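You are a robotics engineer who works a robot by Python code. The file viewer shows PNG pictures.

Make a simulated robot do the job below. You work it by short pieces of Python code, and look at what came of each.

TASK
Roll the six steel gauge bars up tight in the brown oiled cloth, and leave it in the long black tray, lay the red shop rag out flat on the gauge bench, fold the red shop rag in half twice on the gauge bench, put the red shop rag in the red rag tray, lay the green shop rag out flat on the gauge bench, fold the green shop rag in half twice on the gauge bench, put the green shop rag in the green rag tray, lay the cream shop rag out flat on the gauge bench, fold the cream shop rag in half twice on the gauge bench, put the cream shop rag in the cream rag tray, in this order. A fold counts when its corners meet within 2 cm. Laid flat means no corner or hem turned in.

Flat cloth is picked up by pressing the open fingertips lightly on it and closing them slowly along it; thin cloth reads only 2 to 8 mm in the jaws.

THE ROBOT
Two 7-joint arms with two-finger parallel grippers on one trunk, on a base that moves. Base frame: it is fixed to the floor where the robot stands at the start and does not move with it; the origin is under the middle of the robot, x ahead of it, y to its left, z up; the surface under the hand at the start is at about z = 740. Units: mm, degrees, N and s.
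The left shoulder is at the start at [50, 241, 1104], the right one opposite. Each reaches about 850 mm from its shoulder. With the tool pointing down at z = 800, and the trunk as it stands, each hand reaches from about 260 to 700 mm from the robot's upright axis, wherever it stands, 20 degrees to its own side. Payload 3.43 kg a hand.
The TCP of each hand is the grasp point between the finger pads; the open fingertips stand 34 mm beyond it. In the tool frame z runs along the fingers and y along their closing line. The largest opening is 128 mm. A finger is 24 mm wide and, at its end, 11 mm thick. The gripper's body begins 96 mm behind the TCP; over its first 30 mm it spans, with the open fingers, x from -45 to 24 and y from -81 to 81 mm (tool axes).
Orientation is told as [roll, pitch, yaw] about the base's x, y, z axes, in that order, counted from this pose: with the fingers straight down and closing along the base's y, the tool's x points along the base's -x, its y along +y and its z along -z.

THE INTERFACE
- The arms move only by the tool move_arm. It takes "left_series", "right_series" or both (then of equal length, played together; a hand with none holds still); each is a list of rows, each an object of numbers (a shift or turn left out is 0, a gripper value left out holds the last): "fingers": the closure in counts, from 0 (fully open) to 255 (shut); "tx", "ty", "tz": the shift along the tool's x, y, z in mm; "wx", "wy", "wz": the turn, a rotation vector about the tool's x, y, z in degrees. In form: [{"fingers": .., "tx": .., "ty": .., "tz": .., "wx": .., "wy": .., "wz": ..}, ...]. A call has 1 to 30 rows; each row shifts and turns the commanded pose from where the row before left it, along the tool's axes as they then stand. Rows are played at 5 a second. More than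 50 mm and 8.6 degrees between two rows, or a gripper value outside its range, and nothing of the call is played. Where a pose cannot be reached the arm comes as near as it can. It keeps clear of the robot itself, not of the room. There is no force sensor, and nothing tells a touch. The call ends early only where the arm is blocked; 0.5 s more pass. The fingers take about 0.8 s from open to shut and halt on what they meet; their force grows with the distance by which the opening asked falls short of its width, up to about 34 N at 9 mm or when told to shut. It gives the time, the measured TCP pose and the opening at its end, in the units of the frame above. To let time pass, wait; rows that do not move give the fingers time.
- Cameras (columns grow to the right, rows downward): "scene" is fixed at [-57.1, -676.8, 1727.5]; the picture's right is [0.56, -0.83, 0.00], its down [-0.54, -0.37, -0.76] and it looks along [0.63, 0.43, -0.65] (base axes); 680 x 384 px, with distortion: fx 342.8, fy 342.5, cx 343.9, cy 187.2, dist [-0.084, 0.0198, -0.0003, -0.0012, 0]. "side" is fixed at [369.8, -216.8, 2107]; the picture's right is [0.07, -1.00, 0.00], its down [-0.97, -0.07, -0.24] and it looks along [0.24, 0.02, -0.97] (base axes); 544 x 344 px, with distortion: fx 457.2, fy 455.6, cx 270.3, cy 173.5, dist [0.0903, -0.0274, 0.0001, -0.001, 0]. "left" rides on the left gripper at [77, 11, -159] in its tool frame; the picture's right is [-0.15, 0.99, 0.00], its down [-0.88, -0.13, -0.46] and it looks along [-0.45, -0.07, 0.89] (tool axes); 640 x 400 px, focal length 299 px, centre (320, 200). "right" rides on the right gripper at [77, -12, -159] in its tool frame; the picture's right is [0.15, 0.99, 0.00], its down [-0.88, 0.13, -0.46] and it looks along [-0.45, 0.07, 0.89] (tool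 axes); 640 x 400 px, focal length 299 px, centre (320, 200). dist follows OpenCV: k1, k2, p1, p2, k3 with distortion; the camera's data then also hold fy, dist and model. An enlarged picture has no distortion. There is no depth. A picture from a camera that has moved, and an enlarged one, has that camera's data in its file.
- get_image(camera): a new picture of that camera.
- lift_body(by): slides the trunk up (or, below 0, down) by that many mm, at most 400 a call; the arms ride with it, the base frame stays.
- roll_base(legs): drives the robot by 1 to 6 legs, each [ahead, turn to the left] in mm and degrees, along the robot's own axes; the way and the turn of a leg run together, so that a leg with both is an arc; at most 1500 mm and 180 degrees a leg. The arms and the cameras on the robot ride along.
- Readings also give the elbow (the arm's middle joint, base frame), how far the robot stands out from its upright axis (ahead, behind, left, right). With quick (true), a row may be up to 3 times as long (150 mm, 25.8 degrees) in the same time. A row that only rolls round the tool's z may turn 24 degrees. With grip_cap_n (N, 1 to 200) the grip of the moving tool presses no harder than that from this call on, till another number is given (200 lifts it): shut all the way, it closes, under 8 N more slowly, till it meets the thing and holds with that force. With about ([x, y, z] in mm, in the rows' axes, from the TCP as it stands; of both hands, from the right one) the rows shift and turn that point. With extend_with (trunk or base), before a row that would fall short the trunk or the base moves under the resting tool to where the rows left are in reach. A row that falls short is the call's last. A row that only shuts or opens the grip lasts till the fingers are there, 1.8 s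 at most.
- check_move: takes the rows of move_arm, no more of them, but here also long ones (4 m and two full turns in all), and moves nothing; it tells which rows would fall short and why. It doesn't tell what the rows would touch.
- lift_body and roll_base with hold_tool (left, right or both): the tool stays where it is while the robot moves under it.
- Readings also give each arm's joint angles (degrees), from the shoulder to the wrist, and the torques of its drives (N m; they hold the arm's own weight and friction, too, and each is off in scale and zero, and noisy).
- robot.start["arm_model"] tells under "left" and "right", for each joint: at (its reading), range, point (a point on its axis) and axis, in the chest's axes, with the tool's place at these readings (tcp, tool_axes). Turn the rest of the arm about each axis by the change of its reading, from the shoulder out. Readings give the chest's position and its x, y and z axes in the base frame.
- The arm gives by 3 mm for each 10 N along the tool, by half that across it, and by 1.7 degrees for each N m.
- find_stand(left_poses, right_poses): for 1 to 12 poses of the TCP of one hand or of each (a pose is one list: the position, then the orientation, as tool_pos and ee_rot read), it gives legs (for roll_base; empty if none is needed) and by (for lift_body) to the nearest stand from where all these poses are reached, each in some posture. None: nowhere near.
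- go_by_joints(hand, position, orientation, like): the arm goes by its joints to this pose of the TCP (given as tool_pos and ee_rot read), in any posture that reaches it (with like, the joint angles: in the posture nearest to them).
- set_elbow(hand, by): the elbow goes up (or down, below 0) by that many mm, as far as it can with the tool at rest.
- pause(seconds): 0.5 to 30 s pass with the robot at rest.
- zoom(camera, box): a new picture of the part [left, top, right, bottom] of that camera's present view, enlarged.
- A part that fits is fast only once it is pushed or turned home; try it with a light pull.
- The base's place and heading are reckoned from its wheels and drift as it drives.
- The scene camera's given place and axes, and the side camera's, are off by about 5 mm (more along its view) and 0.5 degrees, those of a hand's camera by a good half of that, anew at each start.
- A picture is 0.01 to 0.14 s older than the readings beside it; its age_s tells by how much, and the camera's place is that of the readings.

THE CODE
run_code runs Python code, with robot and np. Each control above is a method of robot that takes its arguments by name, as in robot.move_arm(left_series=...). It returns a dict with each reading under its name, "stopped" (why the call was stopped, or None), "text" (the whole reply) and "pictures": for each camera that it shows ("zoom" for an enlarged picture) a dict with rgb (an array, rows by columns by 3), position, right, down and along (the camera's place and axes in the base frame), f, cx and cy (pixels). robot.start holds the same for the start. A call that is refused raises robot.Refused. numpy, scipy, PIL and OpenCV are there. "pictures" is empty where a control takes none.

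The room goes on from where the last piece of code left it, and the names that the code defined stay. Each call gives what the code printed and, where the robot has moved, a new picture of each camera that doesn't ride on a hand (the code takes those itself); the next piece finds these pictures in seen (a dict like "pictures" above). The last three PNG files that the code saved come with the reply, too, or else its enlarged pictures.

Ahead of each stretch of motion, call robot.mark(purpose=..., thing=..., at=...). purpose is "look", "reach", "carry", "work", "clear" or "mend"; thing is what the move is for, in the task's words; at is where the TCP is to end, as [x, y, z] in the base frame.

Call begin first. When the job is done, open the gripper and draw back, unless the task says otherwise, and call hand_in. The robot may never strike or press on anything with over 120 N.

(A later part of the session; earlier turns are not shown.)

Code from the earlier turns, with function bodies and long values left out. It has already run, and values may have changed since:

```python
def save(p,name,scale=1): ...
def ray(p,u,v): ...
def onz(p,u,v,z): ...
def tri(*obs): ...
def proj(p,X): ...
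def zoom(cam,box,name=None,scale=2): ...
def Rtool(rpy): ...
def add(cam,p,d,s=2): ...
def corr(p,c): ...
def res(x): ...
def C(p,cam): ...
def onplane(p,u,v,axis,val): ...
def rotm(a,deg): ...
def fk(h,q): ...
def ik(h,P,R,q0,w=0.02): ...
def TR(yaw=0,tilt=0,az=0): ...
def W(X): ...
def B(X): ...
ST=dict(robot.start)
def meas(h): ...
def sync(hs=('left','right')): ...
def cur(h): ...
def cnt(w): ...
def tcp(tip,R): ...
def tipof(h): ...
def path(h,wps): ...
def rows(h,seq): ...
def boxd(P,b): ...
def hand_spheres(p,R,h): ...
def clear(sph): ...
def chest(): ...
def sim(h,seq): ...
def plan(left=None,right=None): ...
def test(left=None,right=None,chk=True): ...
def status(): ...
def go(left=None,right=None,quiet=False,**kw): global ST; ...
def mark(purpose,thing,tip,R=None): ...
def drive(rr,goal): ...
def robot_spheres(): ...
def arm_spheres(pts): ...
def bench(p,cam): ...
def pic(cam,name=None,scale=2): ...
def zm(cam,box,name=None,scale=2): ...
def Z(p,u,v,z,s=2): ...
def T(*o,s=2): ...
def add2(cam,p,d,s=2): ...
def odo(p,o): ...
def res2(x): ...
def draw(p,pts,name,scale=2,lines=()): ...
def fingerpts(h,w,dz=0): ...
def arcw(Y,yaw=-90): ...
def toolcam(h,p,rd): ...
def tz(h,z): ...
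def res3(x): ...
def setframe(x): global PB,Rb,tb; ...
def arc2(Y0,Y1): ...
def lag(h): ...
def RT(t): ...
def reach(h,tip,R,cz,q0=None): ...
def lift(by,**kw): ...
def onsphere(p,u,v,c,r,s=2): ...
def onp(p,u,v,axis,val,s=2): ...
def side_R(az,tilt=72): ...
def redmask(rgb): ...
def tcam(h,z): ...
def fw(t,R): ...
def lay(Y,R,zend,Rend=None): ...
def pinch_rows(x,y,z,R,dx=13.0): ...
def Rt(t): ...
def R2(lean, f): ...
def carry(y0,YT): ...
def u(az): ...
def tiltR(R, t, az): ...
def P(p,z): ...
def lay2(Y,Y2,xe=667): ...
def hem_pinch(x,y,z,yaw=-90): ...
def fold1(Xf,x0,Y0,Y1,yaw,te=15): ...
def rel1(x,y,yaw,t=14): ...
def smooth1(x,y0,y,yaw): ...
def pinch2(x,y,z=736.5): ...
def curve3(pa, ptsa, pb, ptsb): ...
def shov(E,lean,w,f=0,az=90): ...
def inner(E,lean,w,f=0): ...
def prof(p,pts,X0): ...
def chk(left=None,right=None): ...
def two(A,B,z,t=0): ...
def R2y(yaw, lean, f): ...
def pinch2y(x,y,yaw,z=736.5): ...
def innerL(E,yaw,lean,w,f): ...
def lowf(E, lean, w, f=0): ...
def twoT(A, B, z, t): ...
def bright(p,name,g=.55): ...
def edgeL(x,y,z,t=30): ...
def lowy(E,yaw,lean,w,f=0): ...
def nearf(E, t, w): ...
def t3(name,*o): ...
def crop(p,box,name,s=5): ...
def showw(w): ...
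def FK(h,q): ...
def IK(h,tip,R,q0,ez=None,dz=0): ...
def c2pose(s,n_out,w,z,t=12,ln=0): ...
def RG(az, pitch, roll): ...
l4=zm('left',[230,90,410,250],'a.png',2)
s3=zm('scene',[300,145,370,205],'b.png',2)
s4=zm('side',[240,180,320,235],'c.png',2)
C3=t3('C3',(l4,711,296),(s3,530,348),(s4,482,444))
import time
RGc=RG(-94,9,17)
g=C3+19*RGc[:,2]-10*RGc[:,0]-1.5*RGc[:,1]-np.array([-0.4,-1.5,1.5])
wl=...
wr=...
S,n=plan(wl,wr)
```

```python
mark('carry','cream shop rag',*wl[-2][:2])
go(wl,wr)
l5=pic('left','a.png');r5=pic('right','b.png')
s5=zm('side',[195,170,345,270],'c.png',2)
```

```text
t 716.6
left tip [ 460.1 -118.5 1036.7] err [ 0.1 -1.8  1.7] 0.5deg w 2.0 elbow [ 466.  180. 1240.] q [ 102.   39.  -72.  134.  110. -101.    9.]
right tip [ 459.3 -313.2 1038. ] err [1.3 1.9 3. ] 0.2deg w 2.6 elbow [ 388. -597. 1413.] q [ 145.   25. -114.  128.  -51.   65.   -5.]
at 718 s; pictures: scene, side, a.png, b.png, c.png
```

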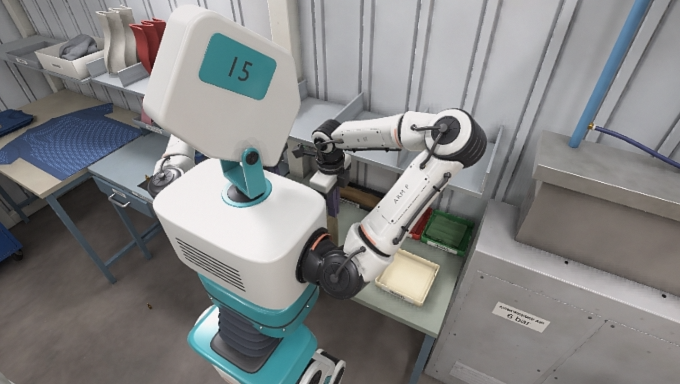

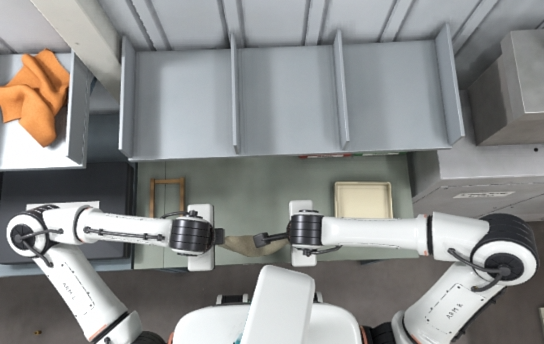

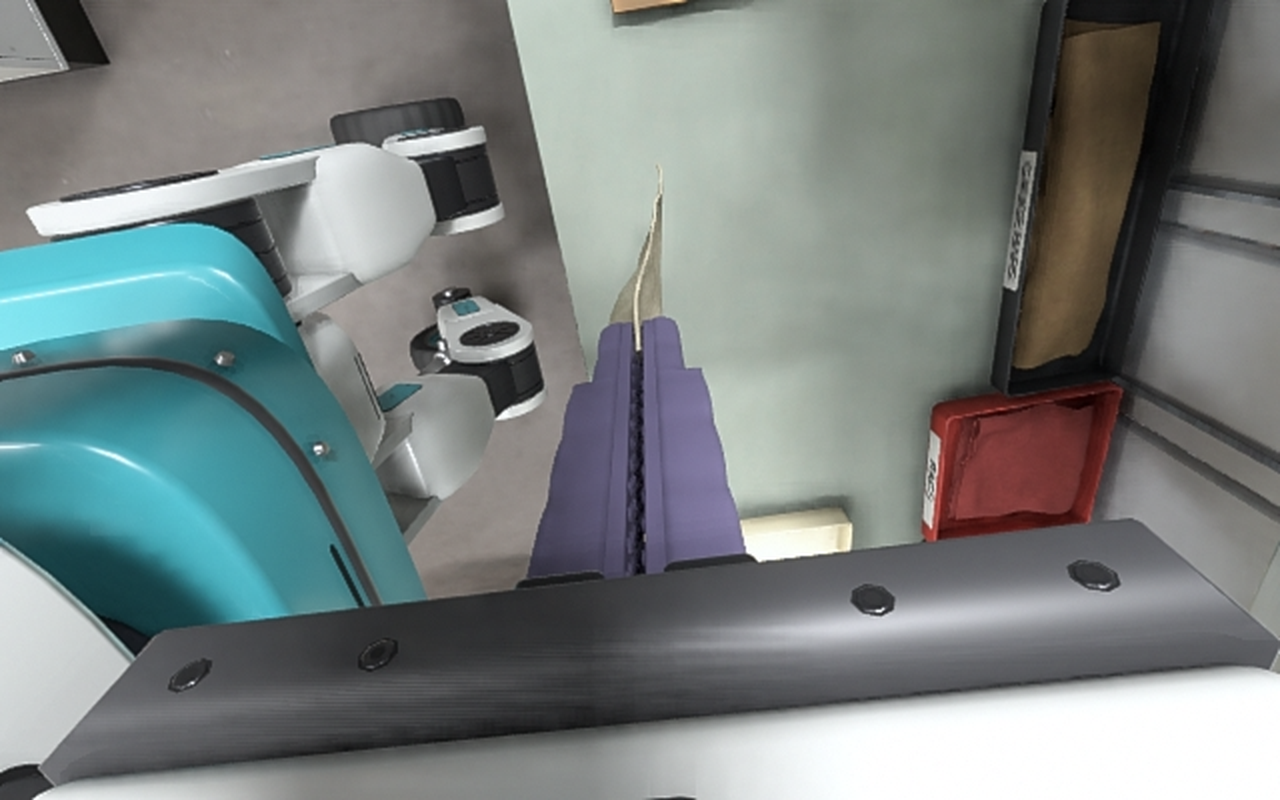

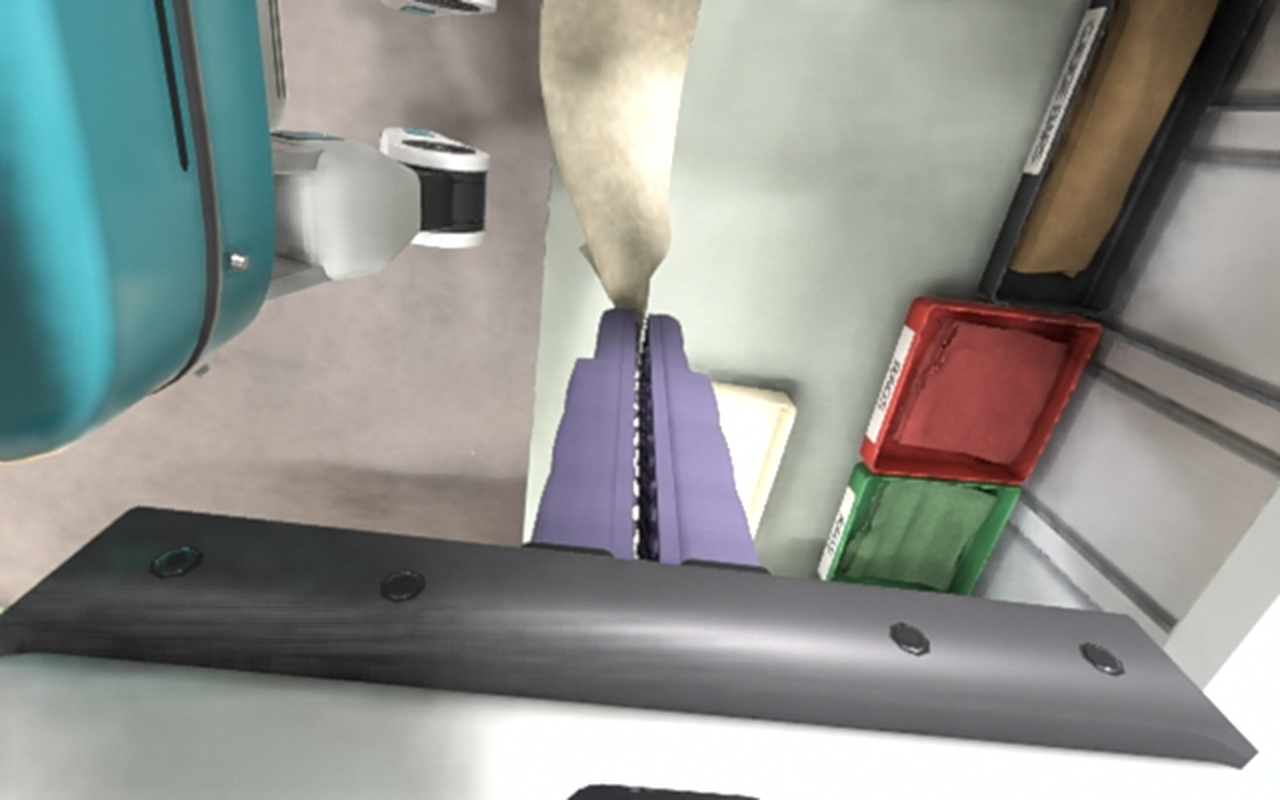

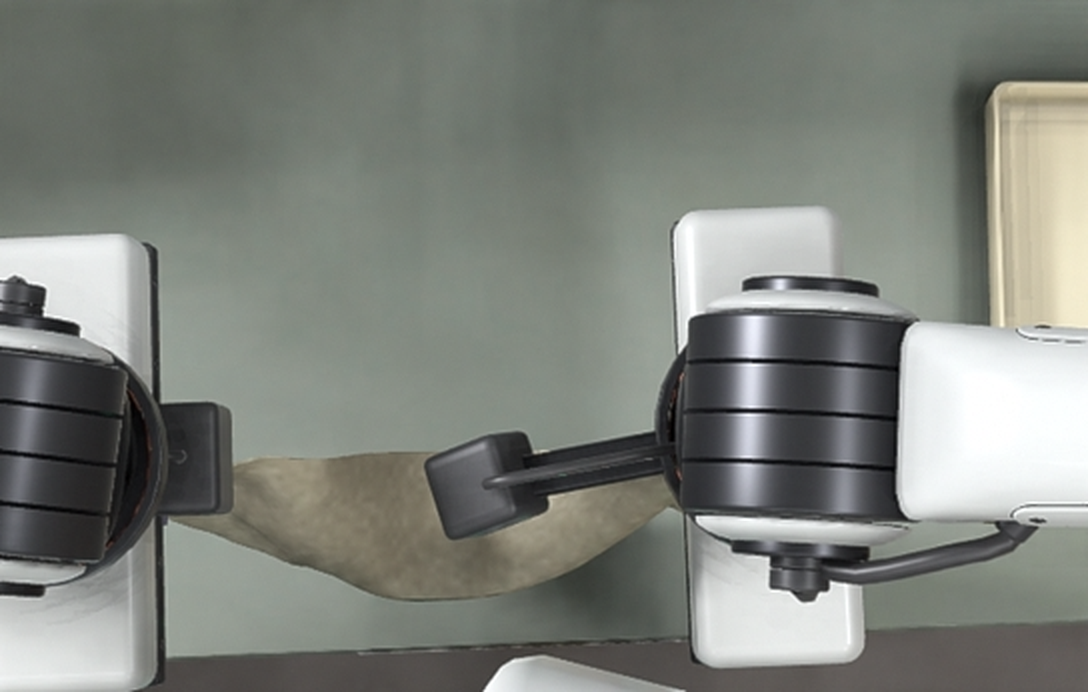

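```python
curve3(r5,[(699,2),(690,45),(680,100),(671,170),(669,235),(650,280)],s5,[(235,463),(280,457),(340,456),(400,452),(470,452),(540,453),(650,470)])
print('belly');curve3(r5,[(541,2),(541,70),(551,140),(575,220)],s5,[(290,560),(340,580),(400,598),(470,598),(540,583),(600,555),(660,512)])
wl=lay2(-116,-107);wr=lay2(-317,-326)
test(wl,wr)
```

```text
(699, 2) [ 476.5 -197.3  929. ] [0. 0.]
(690, 45) [ 477.9 -211.8  913. ] [0. 0.]
(680, 100) [ 474.7 -235.3  931.8] [0.1 0.1]
(671, 170) [ 462.9 -258.4 1018.4] [0. 0.]
(669, 235) [ 451.8 -264.  1107. ] [0.1 0.1]
(650, 280) [ 450.6 -275.8 1098.1] [0.1 0.1]
belly
(541, 2) [ 416.5 -216.8 1006.2] [0.1 0.1]
(541, 70) [ 417.8 -235.2 1005.7] [0.1 0.1]
(551, 140) [ 422.6 -255.6 1005.5] [0.1 0.1]
(575, 220) [ 433.1 -278.7 1017.6] [0.1 0.1]
 sim left ik err 6.0 clearance (68, 'shelf', 28, 26) q end [ 69.  36. -95. 103.  50. -72. -14.] j4 103.0 144.0 |j6| 100.0 |j7| 17.0
 sim right ik err 0.0 clearance (32, 'shelf', 26, 26) q end [ 107.    3. -147.   98. -106.   34.   14.] j4 98.0 139.0 |j6| 65.0 |j7| 40.0
  left 27 rows, max step 24.2 mm 3.0 deg
  right 27 rows, max step 24.2 mm 3.0 deg
  hand-hand gap (48, 3)
   left hand would fall short: row 10 (row 10: joint 4 at its end (1 is at the shoulder); short by 10.0 mm and 3.0 degrees; another posture of the arm reaches the last pose; with extend_with the robot looks for a place from which the rows are in reach)
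at 720 s; pictures: scene, side
```

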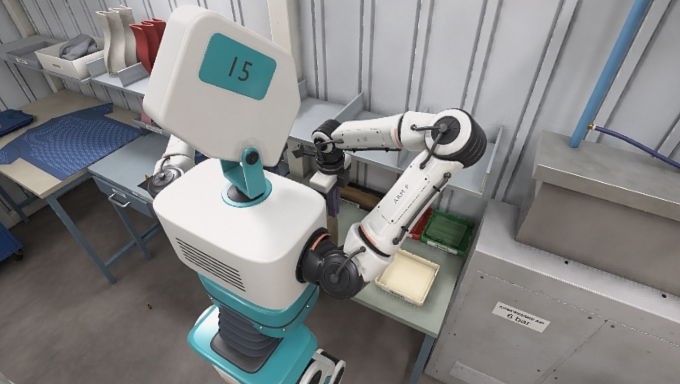

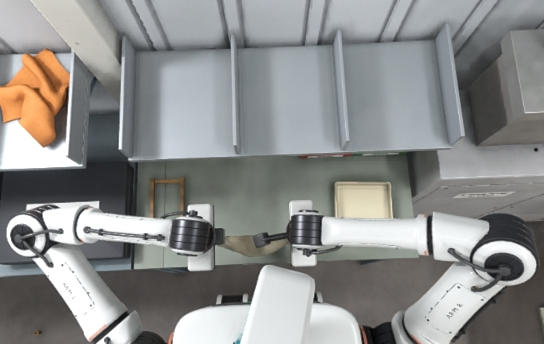

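```python
def lay3(Y0,Y,Y2,xe=667):
    return [((388,Y0,1002),Rt(-7),4),((381,Y,918),Rt(-9),5),((450,Y,885),Rt(1),4),((555,Y2,828),Rt(17),5),((632,Y2,778),Rt(22),5),((xe,Y2,755),Rt(19),4)]
wl=lay3(-116,-113,-102);wr=lay3(-326,-333,-329)
test(wl,wr)
```

```text
sim left ik err 0.0 clearance (65, 'shelf', 27, 26) q end [  74.   36. -102.  103.   53.  -68.  -11.] j4 103.0 143.0 |j6| 100.0 |j7| 15.0
 sim right ik err 0.0 clearance (32, 'shelf', 26, 26) q end [ 107.    4. -147.   98. -106.   34.   14.] j4 98.0 139.0 |j6| 65.0 |j7| 31.0
  left 27 rows, max step 24.1 mm 3.2 deg
  right 27 rows, max step 23.9 mm 3.2 deg
  hand-hand gap (55, 0)
   every row is in reach
at 720 s; pictures: scene, side
```

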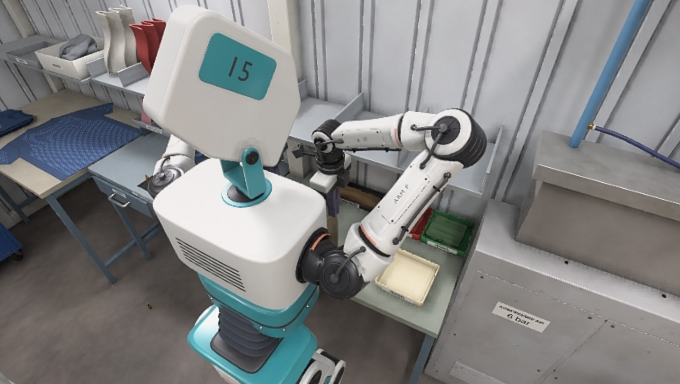

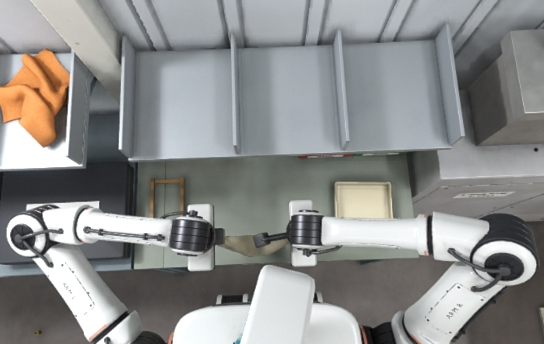

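```python
mark('carry','cream shop rag',(667,-329,755),Rt(19))
r=robot.set_elbow(hand='right',by=-170);ST.update(r);status()
test(wl,wr)
```

```text
left tip [ 460.2 -118.5 1036.5] err [ 0.2 -1.8  1.5] 0.5deg w 2.0 elbow [ 469.  180. 1240.] q [ 102.   39.  -72.  134.  110. -101.    9.]
right tip [ 459.5 -313.5 1037.9] err [1.6 1.6 2.9] 0.2deg w 2.6 elbow [ 496. -607. 1237.] q [100.  27. -72. 128. -73. 102.  14.]
 sim left ik err 0.0 clearance (64, 'shelf', 27, 26) q end [  74.   36. -102.  104.   52.  -68.  -11.] j4 104.0 144.0 |j6| 100.0 |j7| 15.0
 sim right ik err 0.0 clearance (61, 'shelf', 26, 26) q end [  75.   26. -103.   99. -126.   70.   -7.] j4 99.0 139.0 |j6| 101.0 |j7| 20.0
  left 27 rows, max step 24.1 mm 3.2 deg
  right 27 rows, max step 23.9 mm 3.2 deg
  hand-hand gap (55, 0)
   every row is in reach
at 722 s; pictures: scene, side
```

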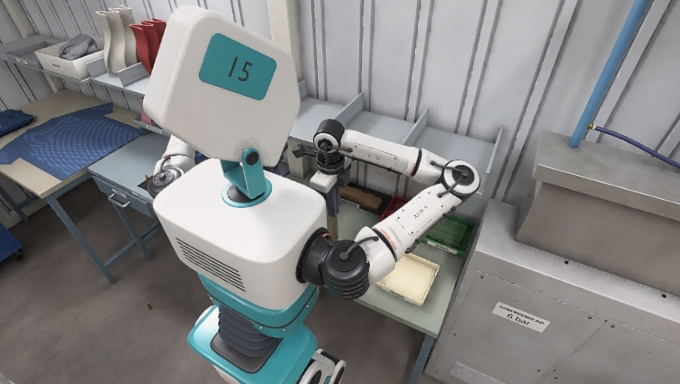

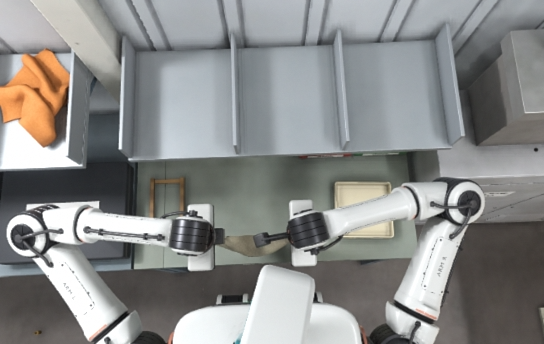

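```python
mark('carry','cream shop rag',(667,-329,755),Rt(19))
go(wl,wr)
l5=pic('left','a.png');r5=pic('right','b.png')
s5=zm('side',[195,150,345,270],'c.png',2)
```

```text
t 727.4
left tip [ 666.3 -102.   755.8] err [-0.7 -0.3  0.8] 0.6deg w 2.0 elbow [ 474.  160. 1104.] q [  74.   36. -101.  103.   52.  -69.  -11.]
right tip [ 667.5 -328.1  755.7] err [0.6 1.1 0.7] 0.4deg w 2.6 elbow [ 492. -598. 1105.] q [  76.   26. -104.   98. -126.   70.   -7.]
at 727 s; pictures: scene, side, a.png, b.png, c.png
```

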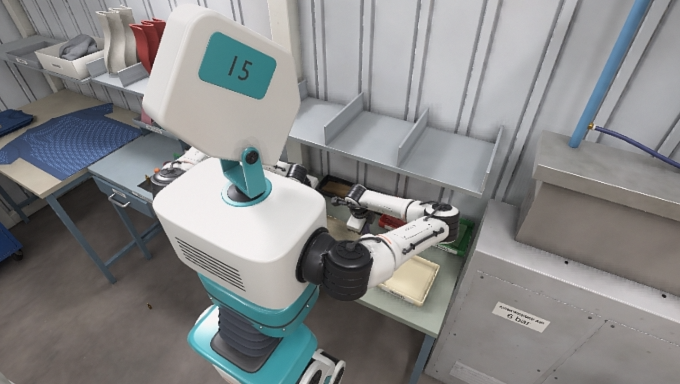

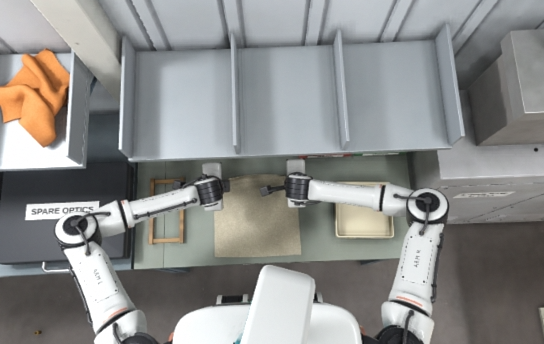

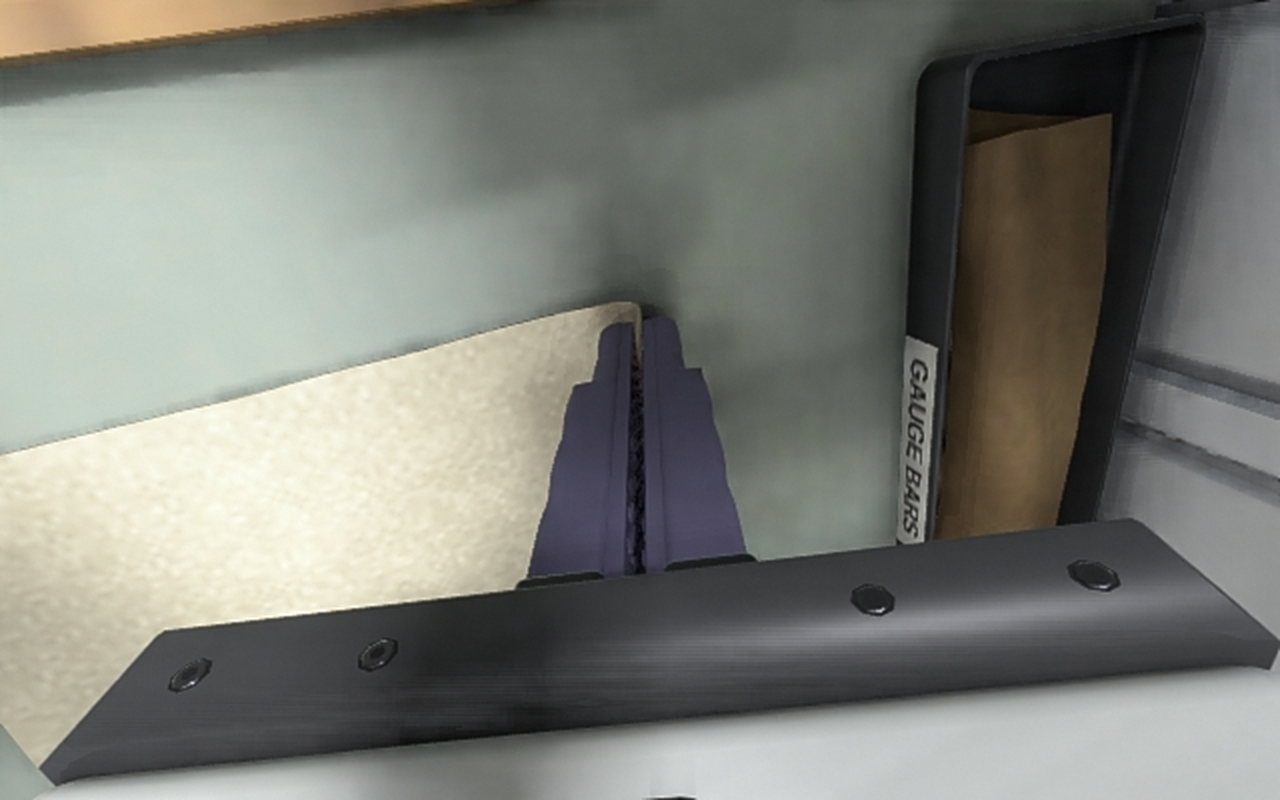

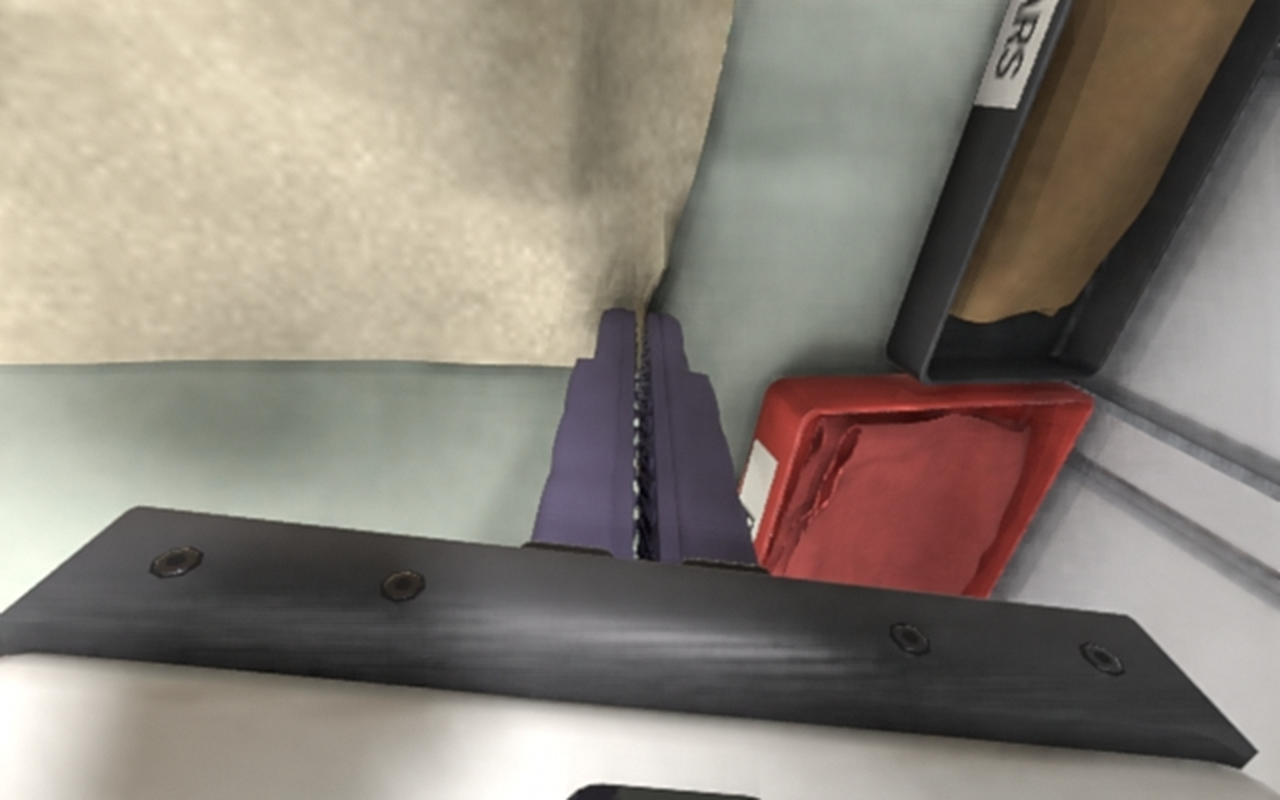

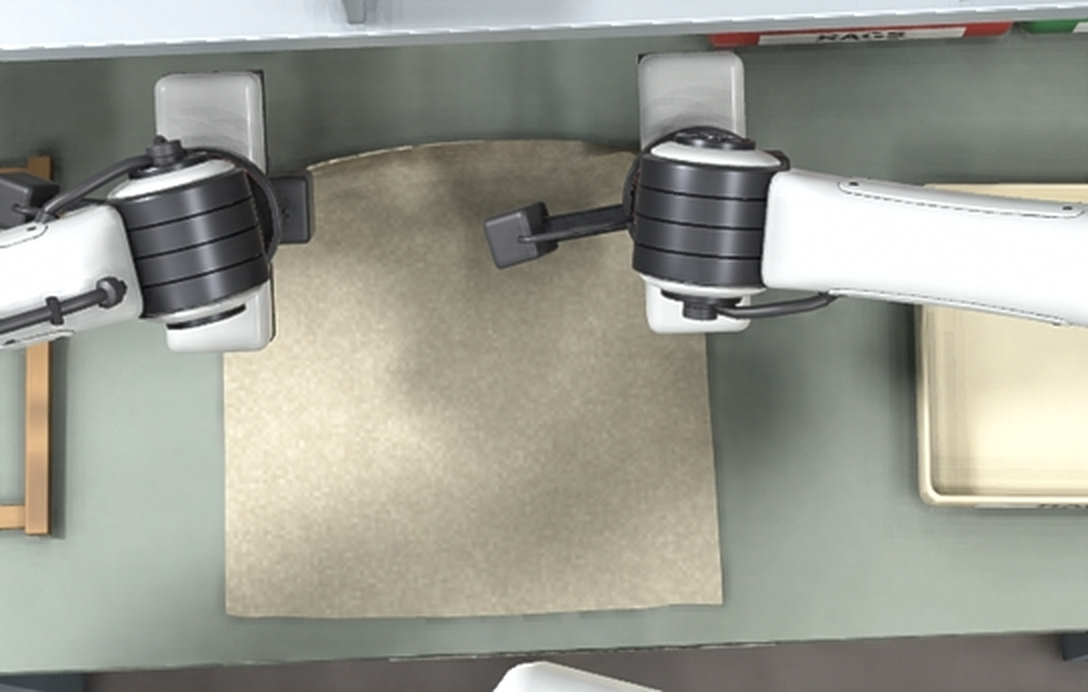

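```python
print('near corners',Z(s5,226,614,742).round(1),Z(s5,723,603,742).round(1),Z(s5,470,617,742).round(1),'far mid',Z(s5,480,140,745).round(1))
def relf(x,y): return [((x,y,750),Rt(20),2),(None,None,1,10),((x+10,y,753.5),Rt(20),3,[16,22,22]),(None,None,2)]
wl=relf(670,-101.5);wr=relf(669,-329.5)
mark('clear','cream shop rag',(680,-329.5,753.5),Rt(20))
go(wl,wr)
l5=zm('left',[220,110,420,235],'a.png');r5=zm('right',[220,90,420,215],'b.png')
s5=zm('side',[195,150,345,270],'c.png',2)
```

```text
near corners [438.7 -86.5 742. ] [ 434.9 -343.3  742. ] [ 432.6 -212.4  742. ] far mid [ 685.3 -225.4  745. ]
t 729.7
left tip [679.6 -99.8 754.6] err [-0.4  1.3  1.1] 0.6deg w 21.9 elbow [ 476.  162. 1100.] q [  73.   35. -101.  101.   52.  -68.  -12.]
right tip [ 678.8 -328.8  754.2] err [-0.2  0.9  0.7] 0.4deg w 22.2 elbow [ 491. -599. 1104.] q [  76.   25. -104.   96. -127.   68.   -8.]
at 730 s; pictures: scene, side, a.png, b.png, c.png
```

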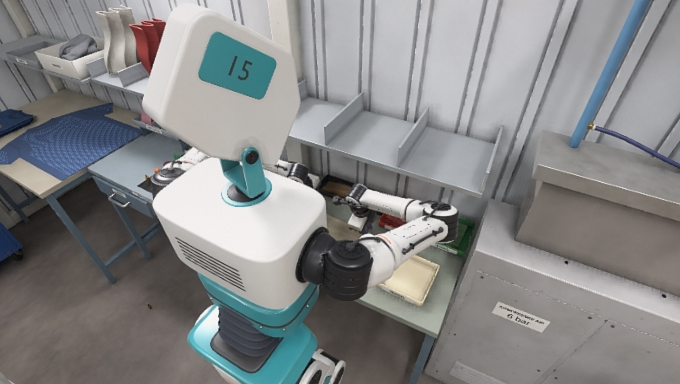

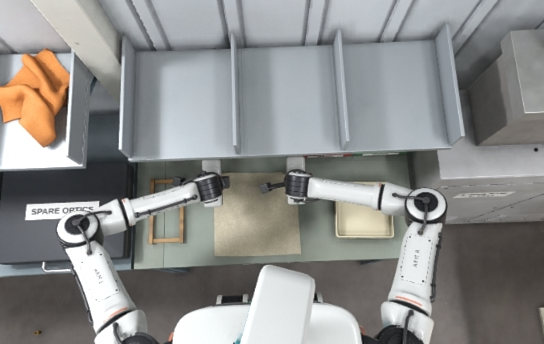

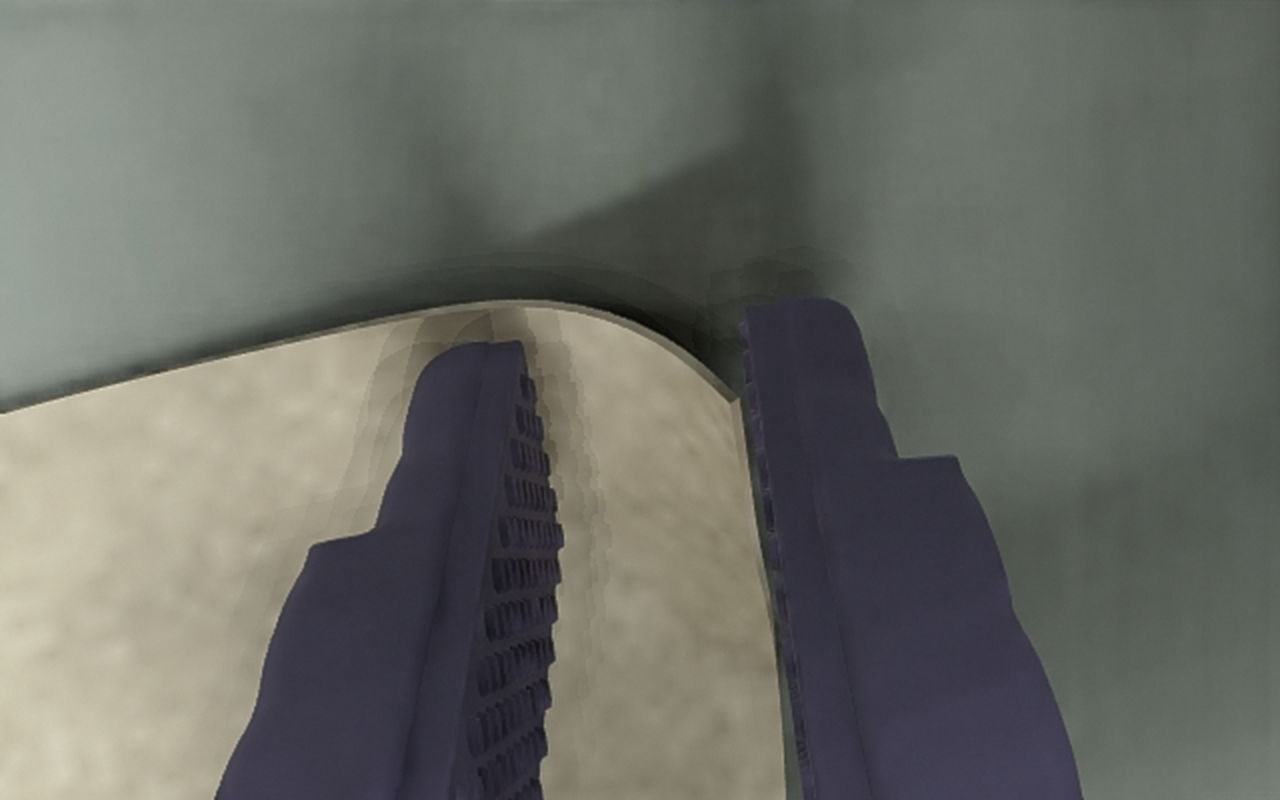

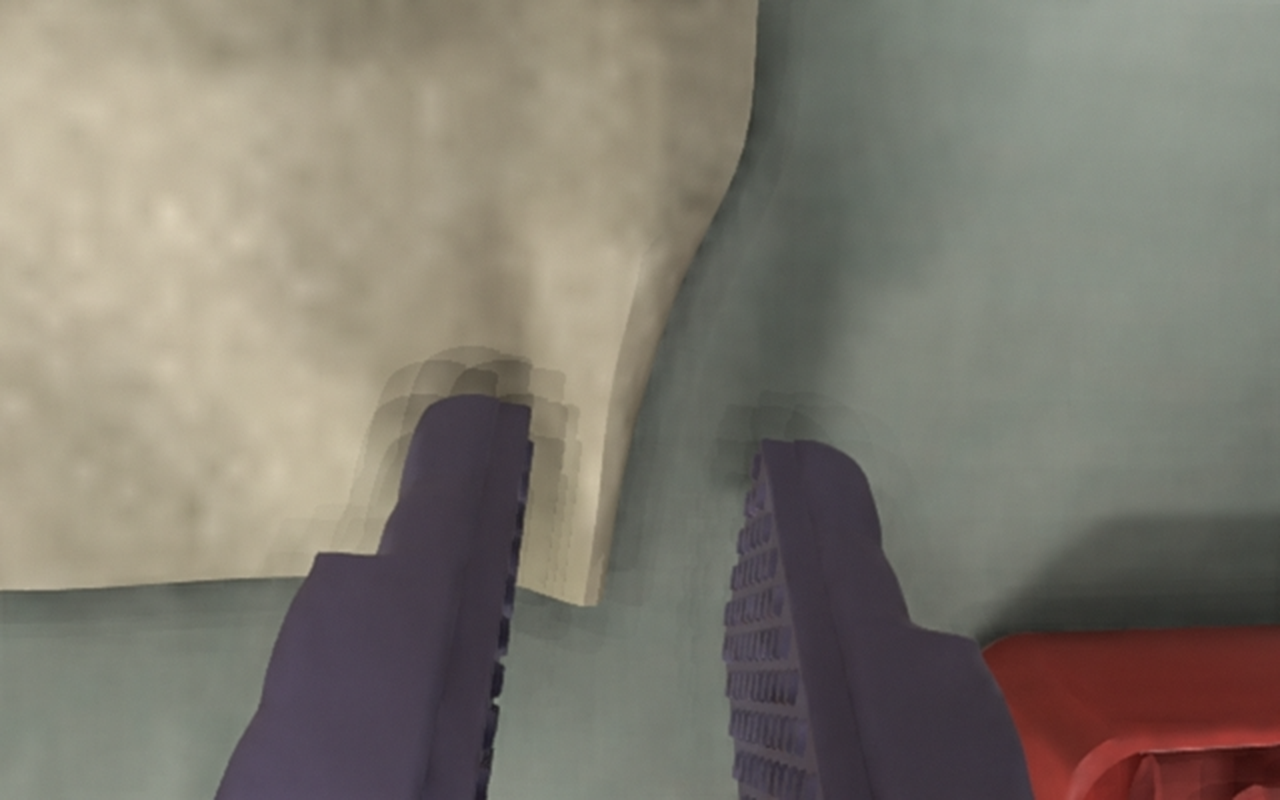

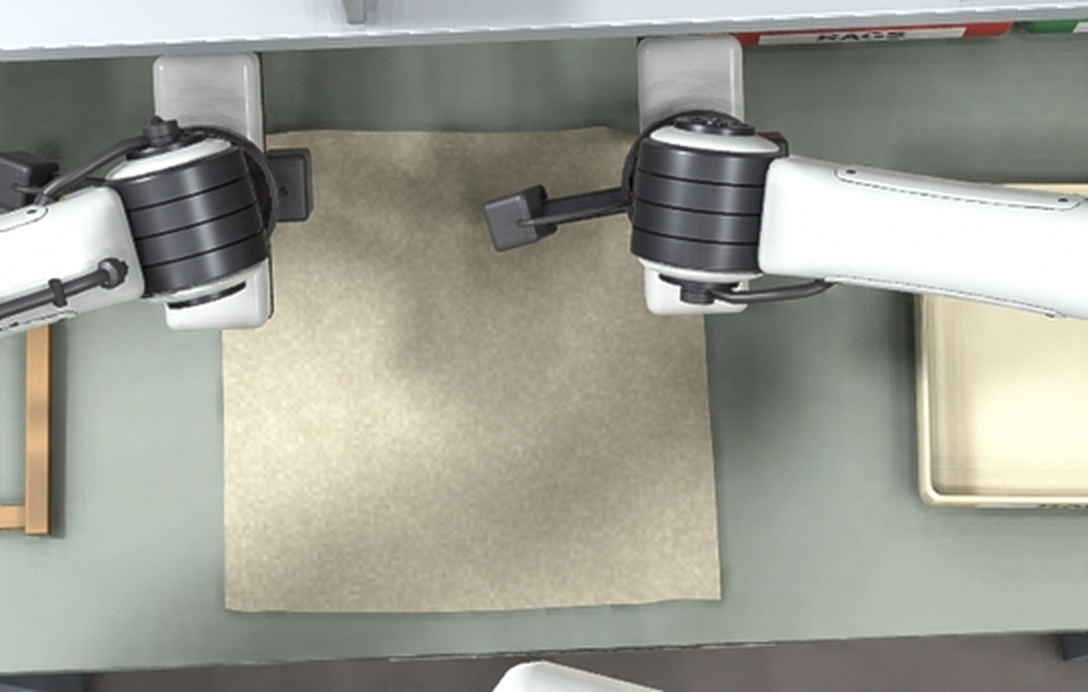

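```python
r6=zm('right',[290,115,360,195],'a.png');bright(r6,'a.png',0.7)
s6=zm('scene',[335,195,395,240],'b.png')
for uv,z in [((757,0),742),((752,110),742),((740,170),742),((700,240),742),((660,340),742),((625,460),742),((600,600),742),((600,600),750),((600,600),755),((520,587),745),((300,577),742),((0,590),742)]: print(uv,Z(r5,*uv,z).round(1))
```

```text
(757, 0) [ 687.7 -276.8  742. ]
(752, 110) [ 689.2 -287.7  742. ]
(740, 170) [ 689.  -293.9  742. ]
(700, 240) [ 685.7 -301.6  742. ]
(660, 340) [ 682.8 -312.8  742. ]
(625, 460) [ 680.8 -326.8  742. ]
(600, 600) [ 680.3 -344.3  742. ]
(600, 600) [ 677.  -340.3  750. ]
(600, 600) [ 675.  -337.9  755. ]
(520, 587) [ 669.3 -341.   745. ]
(300, 577) [ 645.  -340.8  742. ]
(0, 590) [ 614.  -341.7  742. ]
at 730 s; pictures: a.png, b.png
```

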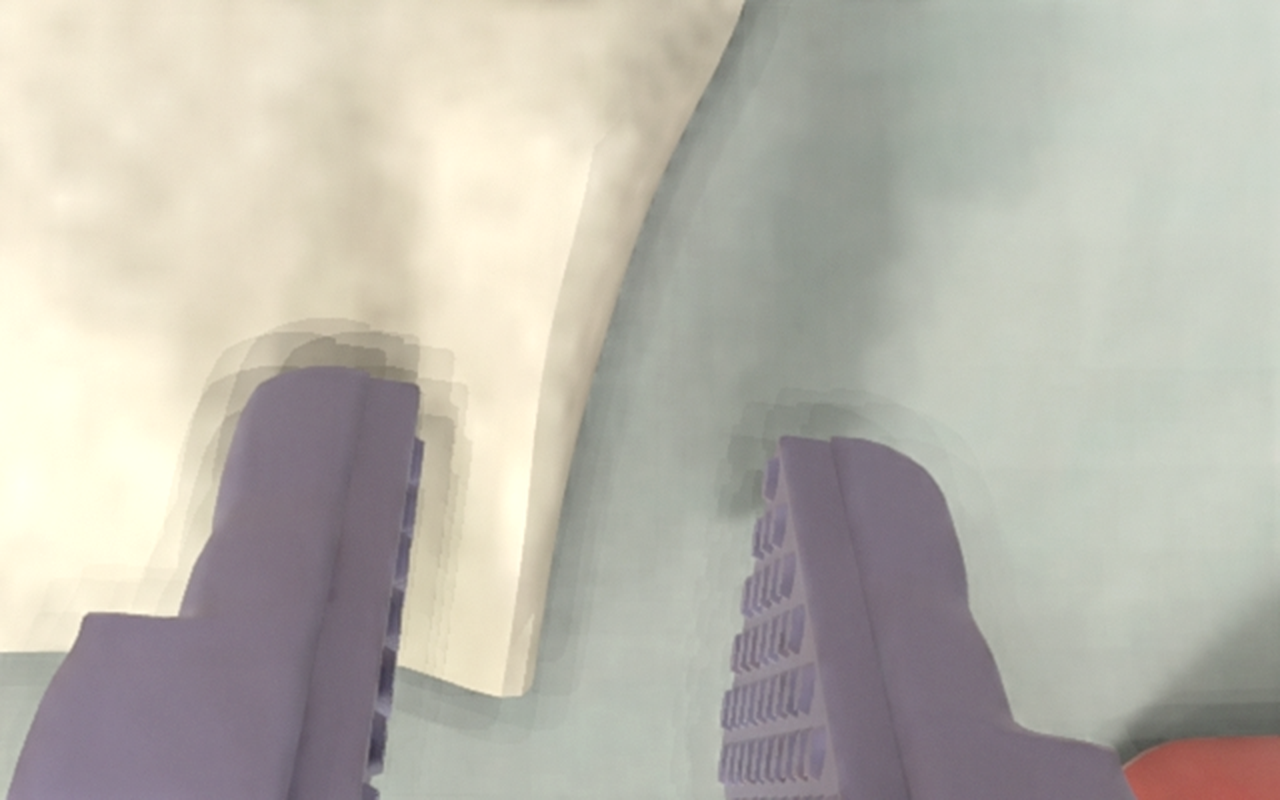

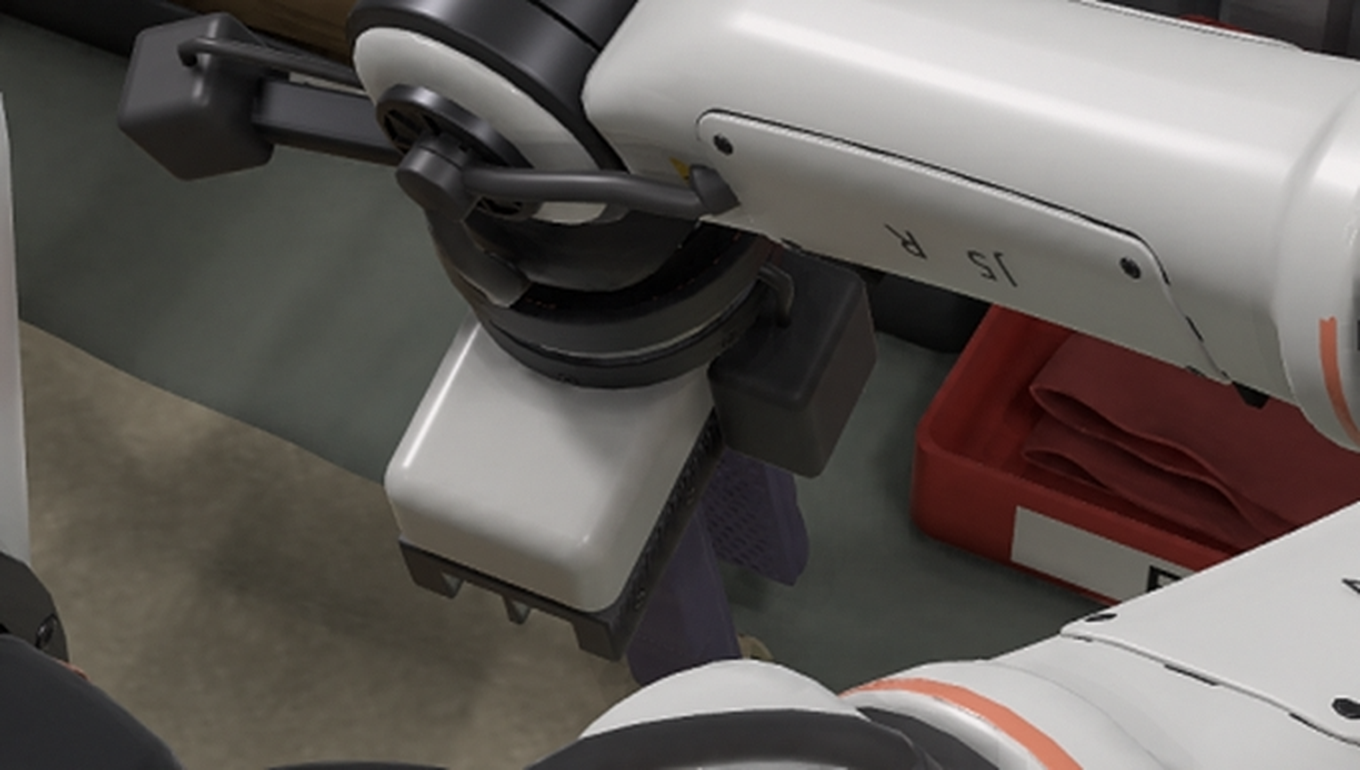

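```python
wl=[((694,-100,751),Rt(21),4),((695,-100,745.8),Rt(21),2),(None,None,3)]
wr=[(*nearf((653,-331.5,751),12,34),3,[28,34,38]),(*nearf((648,-331.5,749),7,39),2,39),(*nearf((648,-331.5,739.8),7,39),3),(None,None,1)]
test(wl,wr)
```

```text
sim left ik err 0.0 clearance (59, 'shelf', 27, 2) q end [  72.   34. -101.   98.   50.  -65.  -14.] j4 98.0 100.0 |j6| 67.0 |j7| 14.0
 sim right ik err 0.0 clearance (27, 'shelf', 26, 4) q end [  75.   23. -101.   85. -110.   70.  -22.] j4 85.0 95.0 |j6| 71.0 |j7| 22.0
  left 9 rows, max step 4.4 mm 0.2 deg
  right 9 rows, max step 4.0 mm 2.7 deg
  hand-hand gap (75, 0)
   every row is in reach
at 730 s; pictures: scene, side
```

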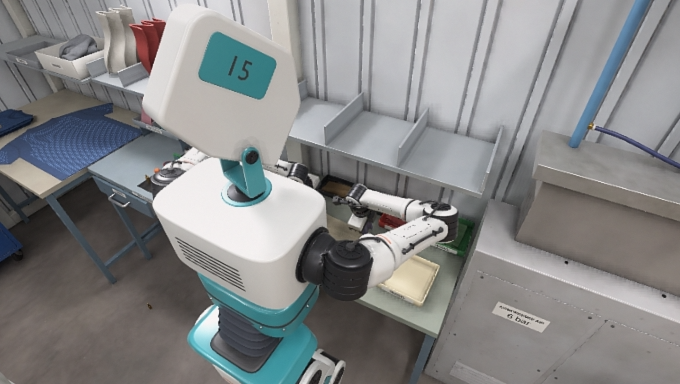

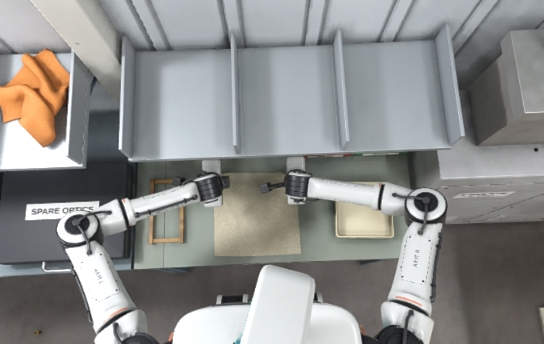

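```python
mark('work','cream shop rag',*wr[-2][:2])
go(wl,wr)
l5=zm('left',[220,110,420,235],'a.png');r6=zm('right',[250,100,400,194],'b.png')
s6=zm('scene',[345,212,380,234],'c.png')
```

```text
t 731.6
left tip [694.5 -99.1 750.8] err [-0.4  0.5  5. ] 0.6deg w 21.5 elbow [ 474.  154. 1097.] q [  73.   34. -101.   98.   51.  -66.  -14.]
right tip [ 667.7 -330.1  744.5] err [0.4 1.3 2.3] 0.2deg w 38.2 elbow [ 500. -582. 1102.] q [  75.   22. -100.   85. -109.   70.  -22.]
at 732 s; pictures: scene, side, a.png, b.png, c.png
```

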